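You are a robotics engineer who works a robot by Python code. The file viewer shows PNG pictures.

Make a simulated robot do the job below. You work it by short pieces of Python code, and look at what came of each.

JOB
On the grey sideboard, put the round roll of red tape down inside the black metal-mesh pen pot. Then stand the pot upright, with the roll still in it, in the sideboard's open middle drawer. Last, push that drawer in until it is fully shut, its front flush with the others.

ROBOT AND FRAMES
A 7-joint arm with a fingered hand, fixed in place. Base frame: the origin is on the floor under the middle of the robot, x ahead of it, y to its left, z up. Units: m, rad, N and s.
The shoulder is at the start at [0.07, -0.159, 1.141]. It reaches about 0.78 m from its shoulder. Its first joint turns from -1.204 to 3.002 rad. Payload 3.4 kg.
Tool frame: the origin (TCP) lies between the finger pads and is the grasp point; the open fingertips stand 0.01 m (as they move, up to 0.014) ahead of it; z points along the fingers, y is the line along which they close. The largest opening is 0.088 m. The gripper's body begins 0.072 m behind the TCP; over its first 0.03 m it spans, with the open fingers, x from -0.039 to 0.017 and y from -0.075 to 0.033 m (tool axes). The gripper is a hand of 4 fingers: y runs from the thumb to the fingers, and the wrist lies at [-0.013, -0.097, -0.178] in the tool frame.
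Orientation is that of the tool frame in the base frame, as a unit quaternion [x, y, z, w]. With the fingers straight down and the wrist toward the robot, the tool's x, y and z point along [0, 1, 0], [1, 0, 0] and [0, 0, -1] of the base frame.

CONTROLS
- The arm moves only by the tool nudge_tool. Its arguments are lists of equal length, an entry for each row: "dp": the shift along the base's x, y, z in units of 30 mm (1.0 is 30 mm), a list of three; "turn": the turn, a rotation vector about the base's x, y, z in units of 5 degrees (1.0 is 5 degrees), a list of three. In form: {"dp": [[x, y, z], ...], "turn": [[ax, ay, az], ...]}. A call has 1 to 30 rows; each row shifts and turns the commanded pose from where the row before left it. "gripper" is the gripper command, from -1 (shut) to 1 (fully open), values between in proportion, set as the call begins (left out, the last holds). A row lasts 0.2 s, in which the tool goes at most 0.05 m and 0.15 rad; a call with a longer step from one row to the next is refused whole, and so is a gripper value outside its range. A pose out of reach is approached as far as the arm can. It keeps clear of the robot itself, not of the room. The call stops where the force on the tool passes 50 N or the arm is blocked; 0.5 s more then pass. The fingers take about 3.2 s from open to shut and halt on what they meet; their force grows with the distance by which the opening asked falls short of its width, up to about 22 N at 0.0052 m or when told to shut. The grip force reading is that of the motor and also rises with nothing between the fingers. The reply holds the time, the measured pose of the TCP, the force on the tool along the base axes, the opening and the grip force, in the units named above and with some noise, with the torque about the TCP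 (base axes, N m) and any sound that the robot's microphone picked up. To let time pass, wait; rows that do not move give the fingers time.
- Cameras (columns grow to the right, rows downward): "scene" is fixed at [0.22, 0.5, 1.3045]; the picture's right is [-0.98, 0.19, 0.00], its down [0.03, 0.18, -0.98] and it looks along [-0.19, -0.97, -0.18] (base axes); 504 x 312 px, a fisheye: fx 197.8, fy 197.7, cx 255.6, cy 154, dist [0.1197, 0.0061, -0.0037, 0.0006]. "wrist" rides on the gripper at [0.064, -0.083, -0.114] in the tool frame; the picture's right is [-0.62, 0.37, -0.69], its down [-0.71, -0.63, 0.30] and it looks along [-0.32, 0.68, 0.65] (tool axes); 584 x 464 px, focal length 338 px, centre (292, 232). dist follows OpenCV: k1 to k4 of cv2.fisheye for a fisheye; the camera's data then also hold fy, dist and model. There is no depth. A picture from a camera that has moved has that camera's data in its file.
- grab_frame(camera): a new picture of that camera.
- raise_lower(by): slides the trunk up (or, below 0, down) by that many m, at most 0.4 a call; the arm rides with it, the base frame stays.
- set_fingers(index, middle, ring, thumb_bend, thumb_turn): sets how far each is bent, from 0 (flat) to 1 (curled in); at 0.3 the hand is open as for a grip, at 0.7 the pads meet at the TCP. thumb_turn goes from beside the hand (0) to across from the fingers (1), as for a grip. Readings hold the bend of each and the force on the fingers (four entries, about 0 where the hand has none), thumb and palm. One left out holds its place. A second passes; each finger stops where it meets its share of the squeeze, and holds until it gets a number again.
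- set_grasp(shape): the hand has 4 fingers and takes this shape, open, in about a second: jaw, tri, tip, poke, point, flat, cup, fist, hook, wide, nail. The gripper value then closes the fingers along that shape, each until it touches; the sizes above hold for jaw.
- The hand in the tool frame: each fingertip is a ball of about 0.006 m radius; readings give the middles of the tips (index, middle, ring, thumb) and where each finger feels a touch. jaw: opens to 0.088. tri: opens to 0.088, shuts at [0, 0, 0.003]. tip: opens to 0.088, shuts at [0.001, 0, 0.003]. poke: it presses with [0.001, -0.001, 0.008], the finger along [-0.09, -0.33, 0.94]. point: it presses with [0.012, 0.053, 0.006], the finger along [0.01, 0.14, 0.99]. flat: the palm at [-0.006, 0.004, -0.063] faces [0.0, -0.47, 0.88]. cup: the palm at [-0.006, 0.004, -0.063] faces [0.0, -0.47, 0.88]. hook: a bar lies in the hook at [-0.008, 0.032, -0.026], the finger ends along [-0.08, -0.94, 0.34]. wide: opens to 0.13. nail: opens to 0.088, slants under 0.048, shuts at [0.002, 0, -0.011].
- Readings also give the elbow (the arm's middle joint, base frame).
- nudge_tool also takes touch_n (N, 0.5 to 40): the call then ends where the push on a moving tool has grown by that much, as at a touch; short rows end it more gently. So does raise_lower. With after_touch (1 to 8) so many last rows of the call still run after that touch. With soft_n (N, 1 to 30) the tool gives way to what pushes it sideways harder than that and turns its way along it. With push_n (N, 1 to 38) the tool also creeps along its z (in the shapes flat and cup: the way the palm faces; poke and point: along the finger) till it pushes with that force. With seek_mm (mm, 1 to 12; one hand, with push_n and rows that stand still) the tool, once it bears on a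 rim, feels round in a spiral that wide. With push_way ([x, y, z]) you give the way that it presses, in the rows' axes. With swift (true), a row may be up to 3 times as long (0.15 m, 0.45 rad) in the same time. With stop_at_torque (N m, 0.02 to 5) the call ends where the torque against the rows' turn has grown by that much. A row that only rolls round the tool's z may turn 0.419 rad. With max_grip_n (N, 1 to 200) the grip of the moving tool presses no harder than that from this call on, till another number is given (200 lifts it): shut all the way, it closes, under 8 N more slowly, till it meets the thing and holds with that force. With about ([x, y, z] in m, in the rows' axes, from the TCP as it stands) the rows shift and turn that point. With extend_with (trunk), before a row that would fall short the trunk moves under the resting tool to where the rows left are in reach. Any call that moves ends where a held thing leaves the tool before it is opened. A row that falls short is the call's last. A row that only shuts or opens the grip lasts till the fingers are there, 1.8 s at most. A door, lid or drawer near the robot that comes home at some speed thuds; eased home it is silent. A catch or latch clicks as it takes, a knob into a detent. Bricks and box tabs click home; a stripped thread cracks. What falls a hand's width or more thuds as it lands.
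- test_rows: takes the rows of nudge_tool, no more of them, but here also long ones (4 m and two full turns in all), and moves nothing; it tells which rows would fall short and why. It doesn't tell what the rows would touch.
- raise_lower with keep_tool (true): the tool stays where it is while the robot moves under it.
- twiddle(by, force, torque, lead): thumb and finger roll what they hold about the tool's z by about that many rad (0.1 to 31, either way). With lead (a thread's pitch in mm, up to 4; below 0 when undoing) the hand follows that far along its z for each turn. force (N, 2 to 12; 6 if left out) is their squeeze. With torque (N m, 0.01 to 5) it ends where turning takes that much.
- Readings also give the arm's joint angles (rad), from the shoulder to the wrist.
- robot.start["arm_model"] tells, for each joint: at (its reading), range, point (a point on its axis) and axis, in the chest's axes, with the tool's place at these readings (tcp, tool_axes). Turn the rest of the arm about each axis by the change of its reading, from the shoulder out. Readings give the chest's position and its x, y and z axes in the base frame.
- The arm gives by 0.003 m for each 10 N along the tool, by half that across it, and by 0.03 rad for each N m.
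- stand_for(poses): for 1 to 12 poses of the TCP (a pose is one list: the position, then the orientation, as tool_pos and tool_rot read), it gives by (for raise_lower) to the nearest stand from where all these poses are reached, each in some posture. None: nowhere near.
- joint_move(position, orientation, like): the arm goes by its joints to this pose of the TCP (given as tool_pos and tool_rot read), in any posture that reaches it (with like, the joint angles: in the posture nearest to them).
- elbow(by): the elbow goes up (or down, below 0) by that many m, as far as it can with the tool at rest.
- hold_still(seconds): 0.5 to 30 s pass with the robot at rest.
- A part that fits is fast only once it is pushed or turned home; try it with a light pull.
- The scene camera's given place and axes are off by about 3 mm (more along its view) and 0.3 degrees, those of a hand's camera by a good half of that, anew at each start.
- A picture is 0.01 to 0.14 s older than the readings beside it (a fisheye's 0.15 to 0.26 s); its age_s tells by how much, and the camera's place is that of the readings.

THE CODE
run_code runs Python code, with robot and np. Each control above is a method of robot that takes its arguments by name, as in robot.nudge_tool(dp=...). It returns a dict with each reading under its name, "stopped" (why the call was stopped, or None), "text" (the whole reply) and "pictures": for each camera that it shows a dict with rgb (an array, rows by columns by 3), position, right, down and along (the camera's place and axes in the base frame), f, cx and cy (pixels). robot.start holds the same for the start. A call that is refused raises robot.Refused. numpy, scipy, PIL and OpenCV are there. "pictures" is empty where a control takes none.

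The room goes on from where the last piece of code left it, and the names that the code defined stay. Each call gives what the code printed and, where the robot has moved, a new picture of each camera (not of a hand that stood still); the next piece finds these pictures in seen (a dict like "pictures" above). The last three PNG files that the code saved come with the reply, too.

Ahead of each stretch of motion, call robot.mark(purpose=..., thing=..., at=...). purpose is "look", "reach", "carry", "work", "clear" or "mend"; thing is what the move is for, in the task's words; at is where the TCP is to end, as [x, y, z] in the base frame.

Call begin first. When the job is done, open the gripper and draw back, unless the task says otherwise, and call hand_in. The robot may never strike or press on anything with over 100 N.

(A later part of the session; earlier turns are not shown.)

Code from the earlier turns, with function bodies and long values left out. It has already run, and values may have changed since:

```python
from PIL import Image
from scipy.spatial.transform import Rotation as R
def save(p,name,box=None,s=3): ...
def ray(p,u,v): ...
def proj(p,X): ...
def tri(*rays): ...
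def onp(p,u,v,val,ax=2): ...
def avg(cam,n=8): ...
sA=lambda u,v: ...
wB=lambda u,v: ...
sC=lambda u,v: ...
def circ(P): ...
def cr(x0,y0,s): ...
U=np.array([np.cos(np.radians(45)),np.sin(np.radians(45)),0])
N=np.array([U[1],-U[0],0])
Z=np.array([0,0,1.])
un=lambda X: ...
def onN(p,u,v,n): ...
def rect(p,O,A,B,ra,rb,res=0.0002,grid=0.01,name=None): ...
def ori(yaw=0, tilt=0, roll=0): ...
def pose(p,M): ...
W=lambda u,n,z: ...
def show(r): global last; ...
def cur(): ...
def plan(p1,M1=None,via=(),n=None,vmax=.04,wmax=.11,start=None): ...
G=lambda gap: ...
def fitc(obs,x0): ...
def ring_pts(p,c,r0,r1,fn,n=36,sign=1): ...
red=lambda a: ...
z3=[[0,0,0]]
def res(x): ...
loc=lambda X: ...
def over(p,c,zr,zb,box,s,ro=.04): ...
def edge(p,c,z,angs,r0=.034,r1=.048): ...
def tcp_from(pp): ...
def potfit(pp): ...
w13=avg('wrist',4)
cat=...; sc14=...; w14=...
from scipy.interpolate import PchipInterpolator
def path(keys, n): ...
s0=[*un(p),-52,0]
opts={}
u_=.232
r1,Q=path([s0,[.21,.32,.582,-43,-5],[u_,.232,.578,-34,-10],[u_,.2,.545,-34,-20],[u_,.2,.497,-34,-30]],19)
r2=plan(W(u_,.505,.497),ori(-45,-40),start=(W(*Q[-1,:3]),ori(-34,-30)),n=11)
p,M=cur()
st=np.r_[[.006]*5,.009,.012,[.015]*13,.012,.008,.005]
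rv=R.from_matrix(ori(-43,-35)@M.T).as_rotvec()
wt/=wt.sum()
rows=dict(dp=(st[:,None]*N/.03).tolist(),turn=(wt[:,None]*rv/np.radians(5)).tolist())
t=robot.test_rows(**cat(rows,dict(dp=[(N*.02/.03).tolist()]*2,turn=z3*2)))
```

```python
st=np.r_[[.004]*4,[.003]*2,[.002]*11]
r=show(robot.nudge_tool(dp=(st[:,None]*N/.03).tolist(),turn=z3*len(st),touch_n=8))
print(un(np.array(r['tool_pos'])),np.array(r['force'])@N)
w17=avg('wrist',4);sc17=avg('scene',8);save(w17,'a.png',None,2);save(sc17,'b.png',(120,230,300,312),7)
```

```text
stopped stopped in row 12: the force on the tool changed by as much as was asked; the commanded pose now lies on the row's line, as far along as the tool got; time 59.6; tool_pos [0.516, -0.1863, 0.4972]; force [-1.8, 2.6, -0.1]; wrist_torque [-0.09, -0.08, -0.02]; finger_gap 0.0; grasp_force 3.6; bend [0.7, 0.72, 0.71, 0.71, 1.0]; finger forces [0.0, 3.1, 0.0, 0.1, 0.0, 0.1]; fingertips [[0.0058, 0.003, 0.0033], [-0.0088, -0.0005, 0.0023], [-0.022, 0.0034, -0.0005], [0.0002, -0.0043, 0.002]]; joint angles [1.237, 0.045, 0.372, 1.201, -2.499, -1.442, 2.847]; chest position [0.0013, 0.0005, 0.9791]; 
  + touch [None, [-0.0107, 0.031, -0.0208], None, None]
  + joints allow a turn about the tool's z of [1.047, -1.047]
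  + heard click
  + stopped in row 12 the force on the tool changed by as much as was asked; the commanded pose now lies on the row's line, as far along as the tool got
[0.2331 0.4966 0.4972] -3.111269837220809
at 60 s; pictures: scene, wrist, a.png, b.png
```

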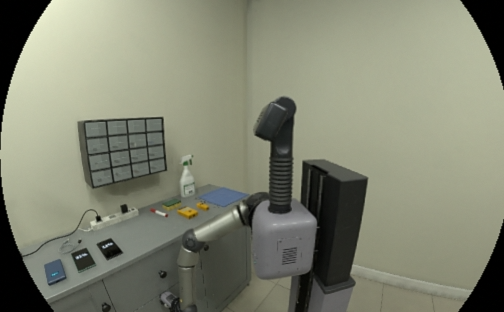

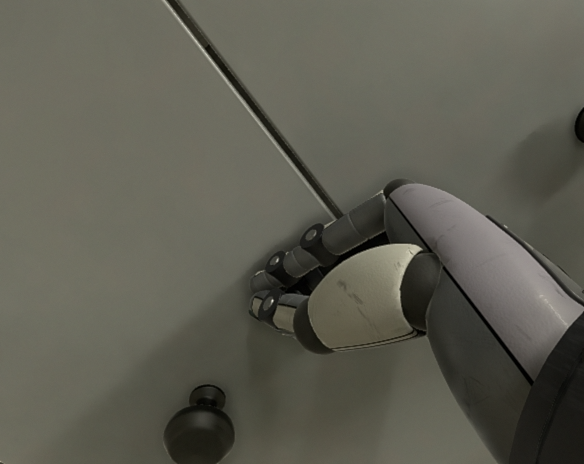

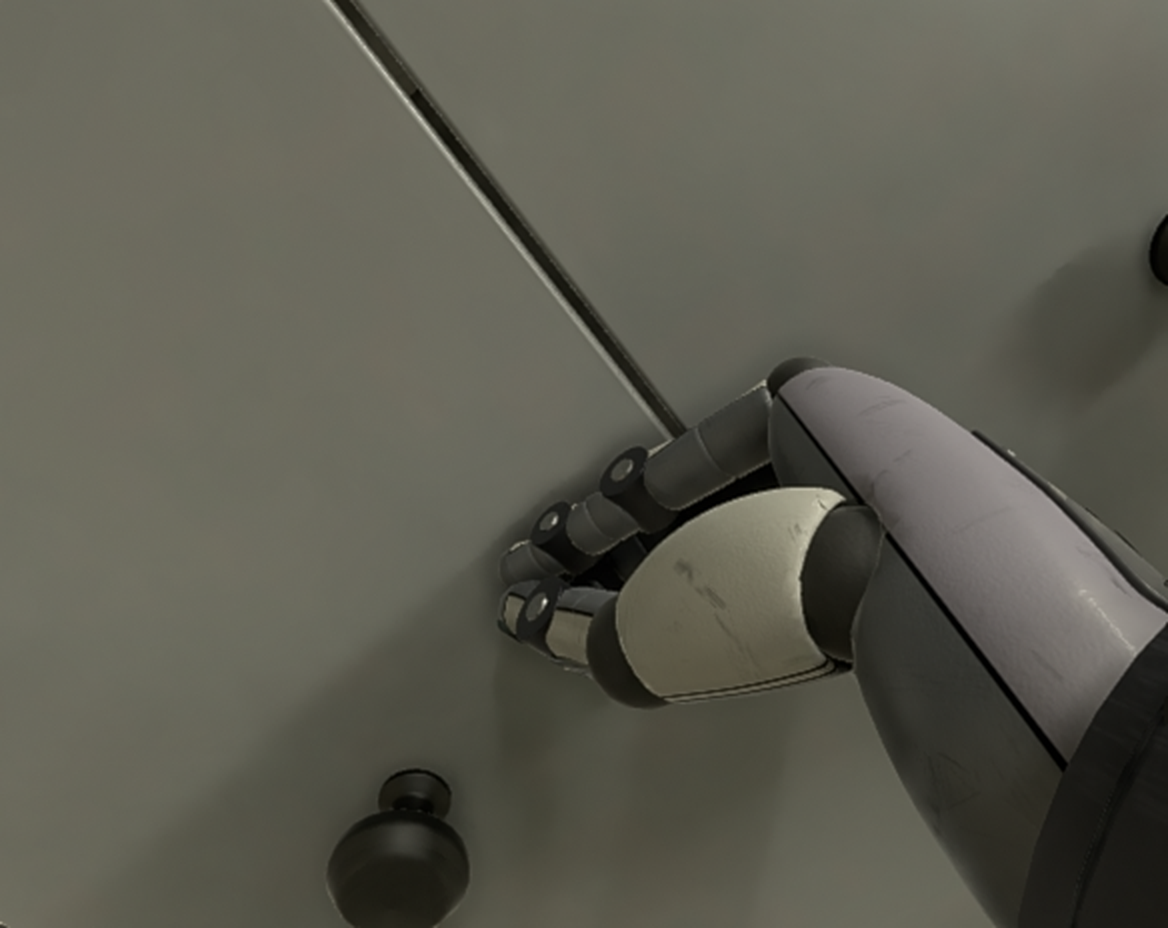

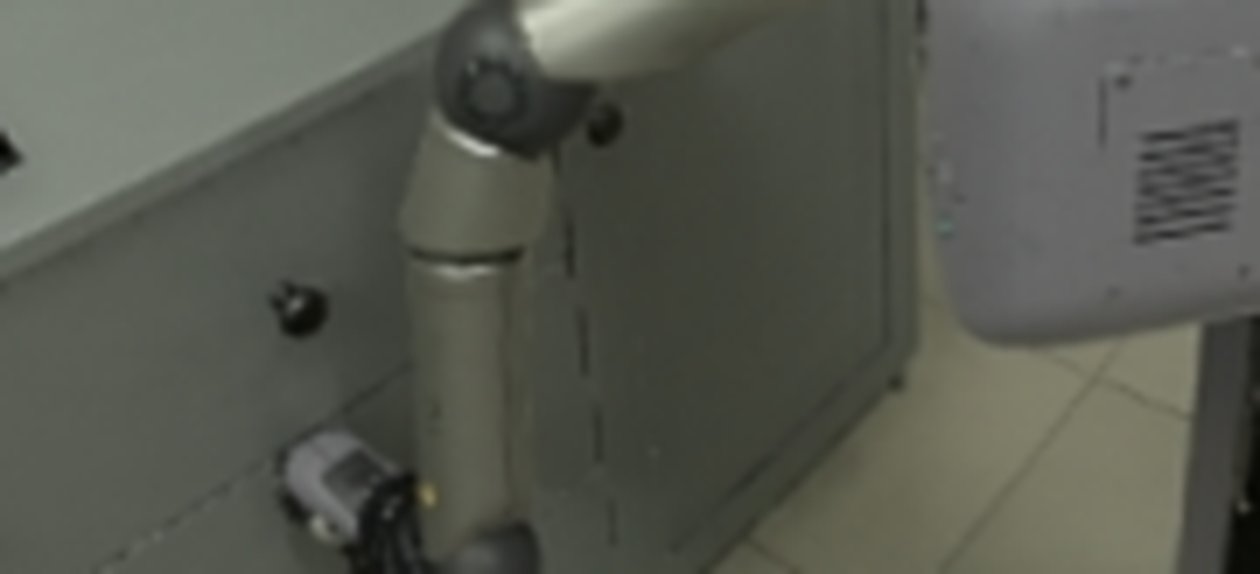

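```python
end=W(.232,.33,.53)
rows=plan(end,ori(-43,-25),n=14)
t=robot.test_rows(**rows);print(t['text'])
if t['text'].startswith('every'):
    robot.mark(purpose='clear',thing='middle drawer',at=end.tolist())
    r=show(robot.nudge_tool(**rows,gripper=1))
    w18=avg('wrist',5);sc18=avg('scene',8);save(w18,'a.png',None,2);save(sc18,'b.png',(0,130,300,312),4.5)
    rect(w18,N*.511,-U,Z,(-.5,.05),(.25,.8),.0005,.05,name='c.png');
```

```text
every row is in reach
fingertips at the last pose, as now bent (base frame): [[0.405, -0.069, 0.527], [0.393, -0.078, 0.526], [0.384, -0.089, 0.53], [0.395, -0.068, 0.525]]
stopped None; time 62.9; tool_pos [0.3985, -0.072, 0.5295]; force [0.3, 0.0, 0.4]; wrist_torque [-0.03, 0.01, 0.0]; finger_gap 0.1298; grasp_force 0.1; bend [0.13, 0.15, 0.12, 0.0, 1.0]; finger forces [0.1, 0.0, 0.0, 0.0, 0.1, 0.1]; fingertips [[0.0051, 0.0697, -0.0122], [-0.0094, 0.0703, -0.0116], [-0.0236, 0.0712, -0.0157], [0.0001, -0.0713, -0.0133]]; joint angles [1.33, -0.065, 0.564, 1.651, -2.344, -1.724, 2.964]; chest position [0.0015, 0.0005, 0.9795]; 
  + joints allow a turn about the tool's z of [0.524, -1.047]
at 63 s; pictures: scene, wrist, a.png, b.png, c.png
```

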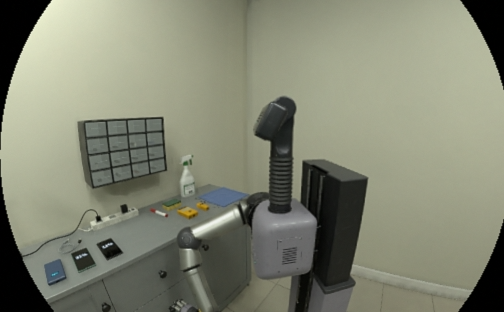

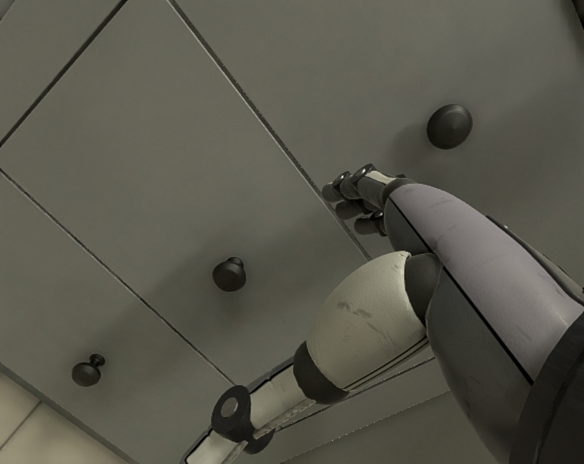

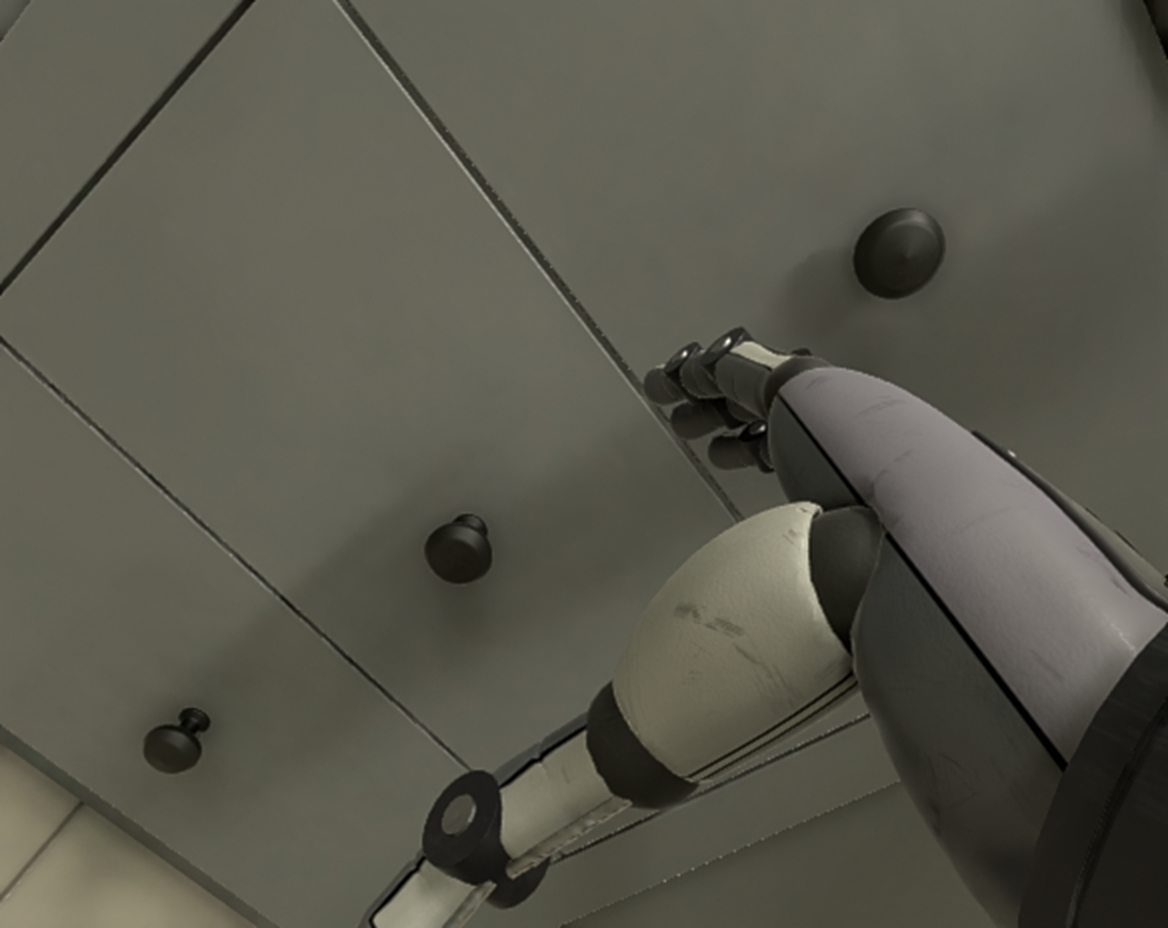

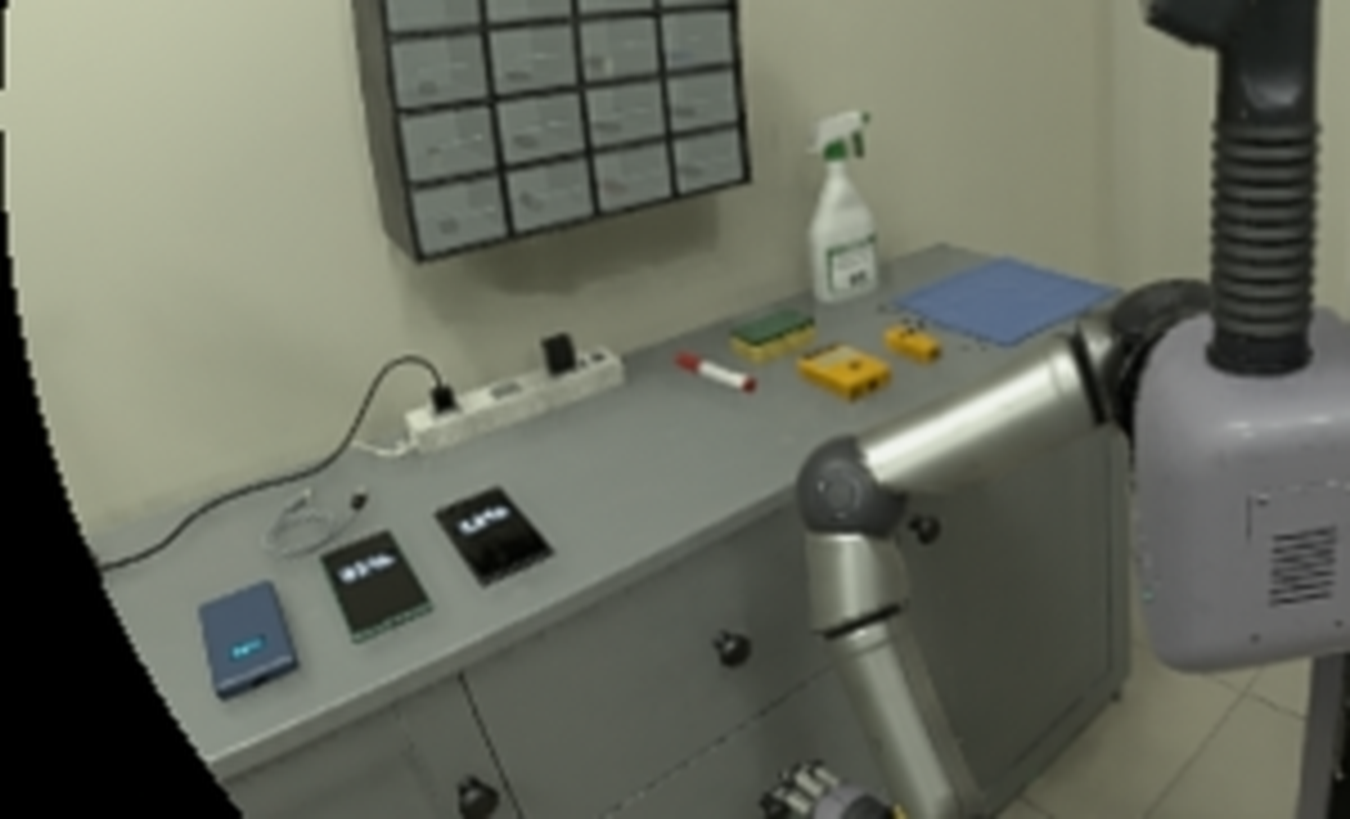

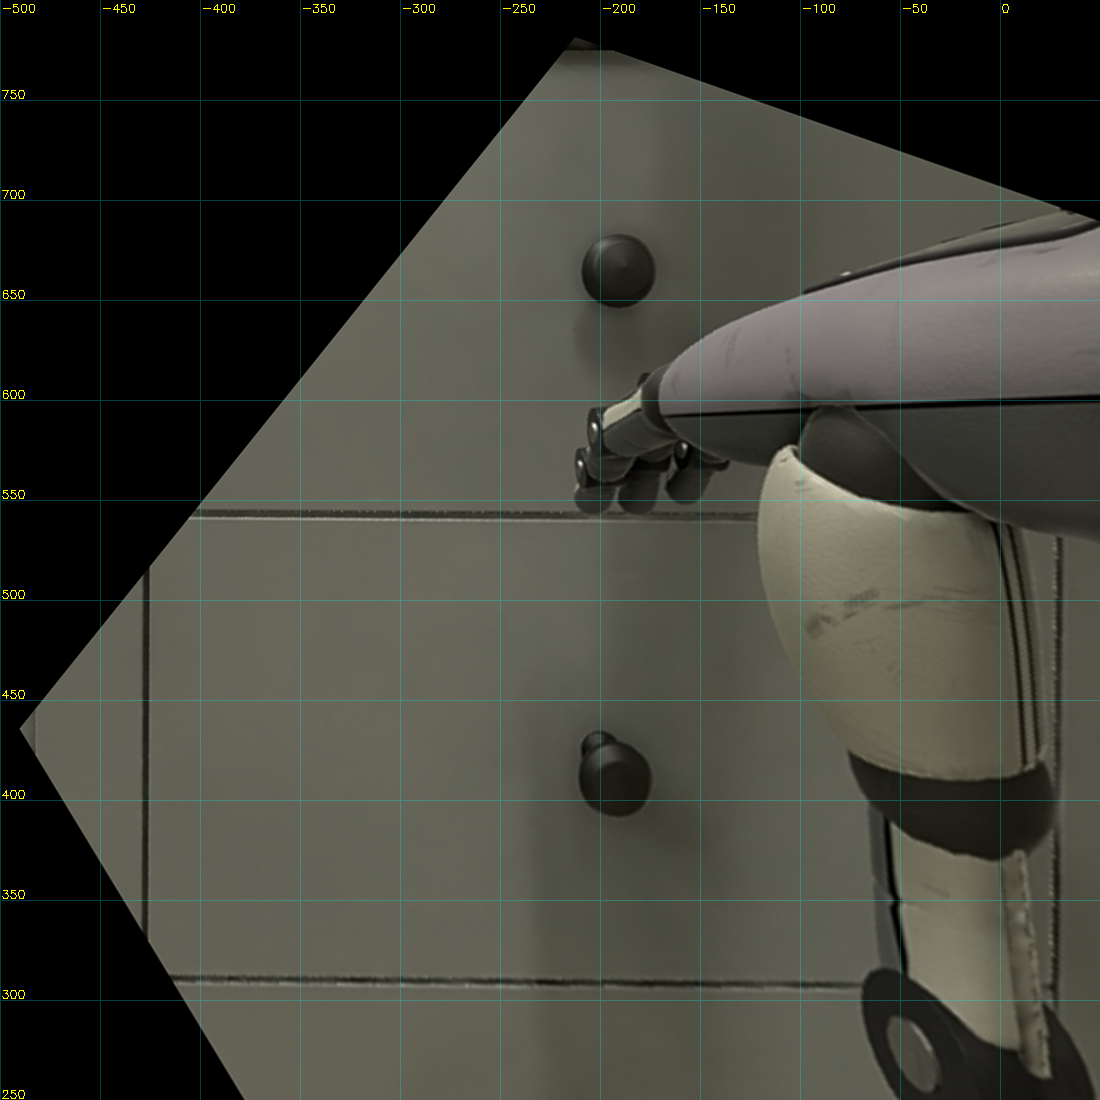

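```python
kn=[un(onN(w18,*wB(*q),.488)) for q in[(899,253),(458,553),(172,748)]]
print(np.array(kn));off=kn[1]-(kn[0]+kn[2])/2
cam=un(w18['position']);print('middle knob off the line',off,'-> stands out by',-off[2]*(.488-cam[1])/(cam[2]-kn[1][2]))
```

```text
[[0.1987 0.488  0.66  ]
 [0.2003 0.488  0.4248]
 [0.2017 0.488  0.1919]]
middle knob off the line [ 0.0001  0.     -0.0012] -> stands out by 0.0019370173161936857
at 63 s; pictures: none, as the robot has not moved
```

```python
a=rect(w18,N*.511,-U,Z,(-.36,-.28),(.532,.554),.0001,.002)
b=rect(w18,N*.511,-U,Z,(-.36,-.28),(.298,.320),.0001,.002)
c=rect(w17,N*.511,-U,Z,(-.33,-.25),(.532,.554),.0001,.002)
Image.fromarray(np.vstack([x[:,:799] for x in(a,b,c)])).save('a.png')
ims=[rect(w18,N*.4865,-U,Z,(-.225,-.175),(z-.025,z+.025),.00015,.005) for z in(.6597,.4262,.1927)]
Image.fromarray((255*(np.hstack([x[:333] for x in ims])/255.)**.6).astype(np.uint8)).save('b.png')
```

```text
at 63 s; pictures: a.png, b.png
```

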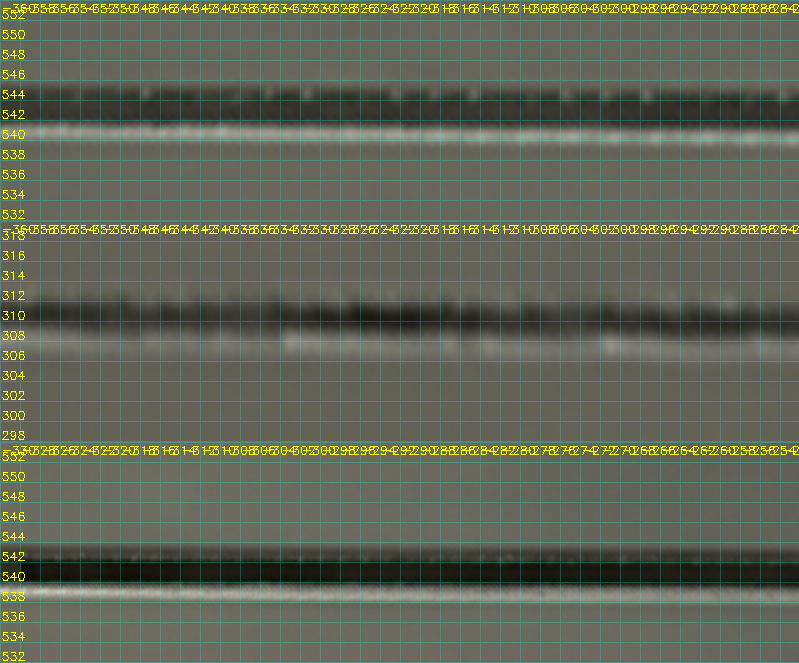

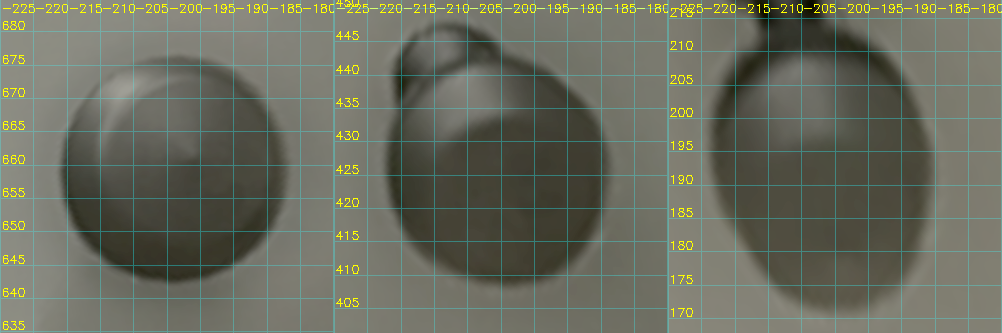

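Request:
hand_in()

```text
Handed in.
```

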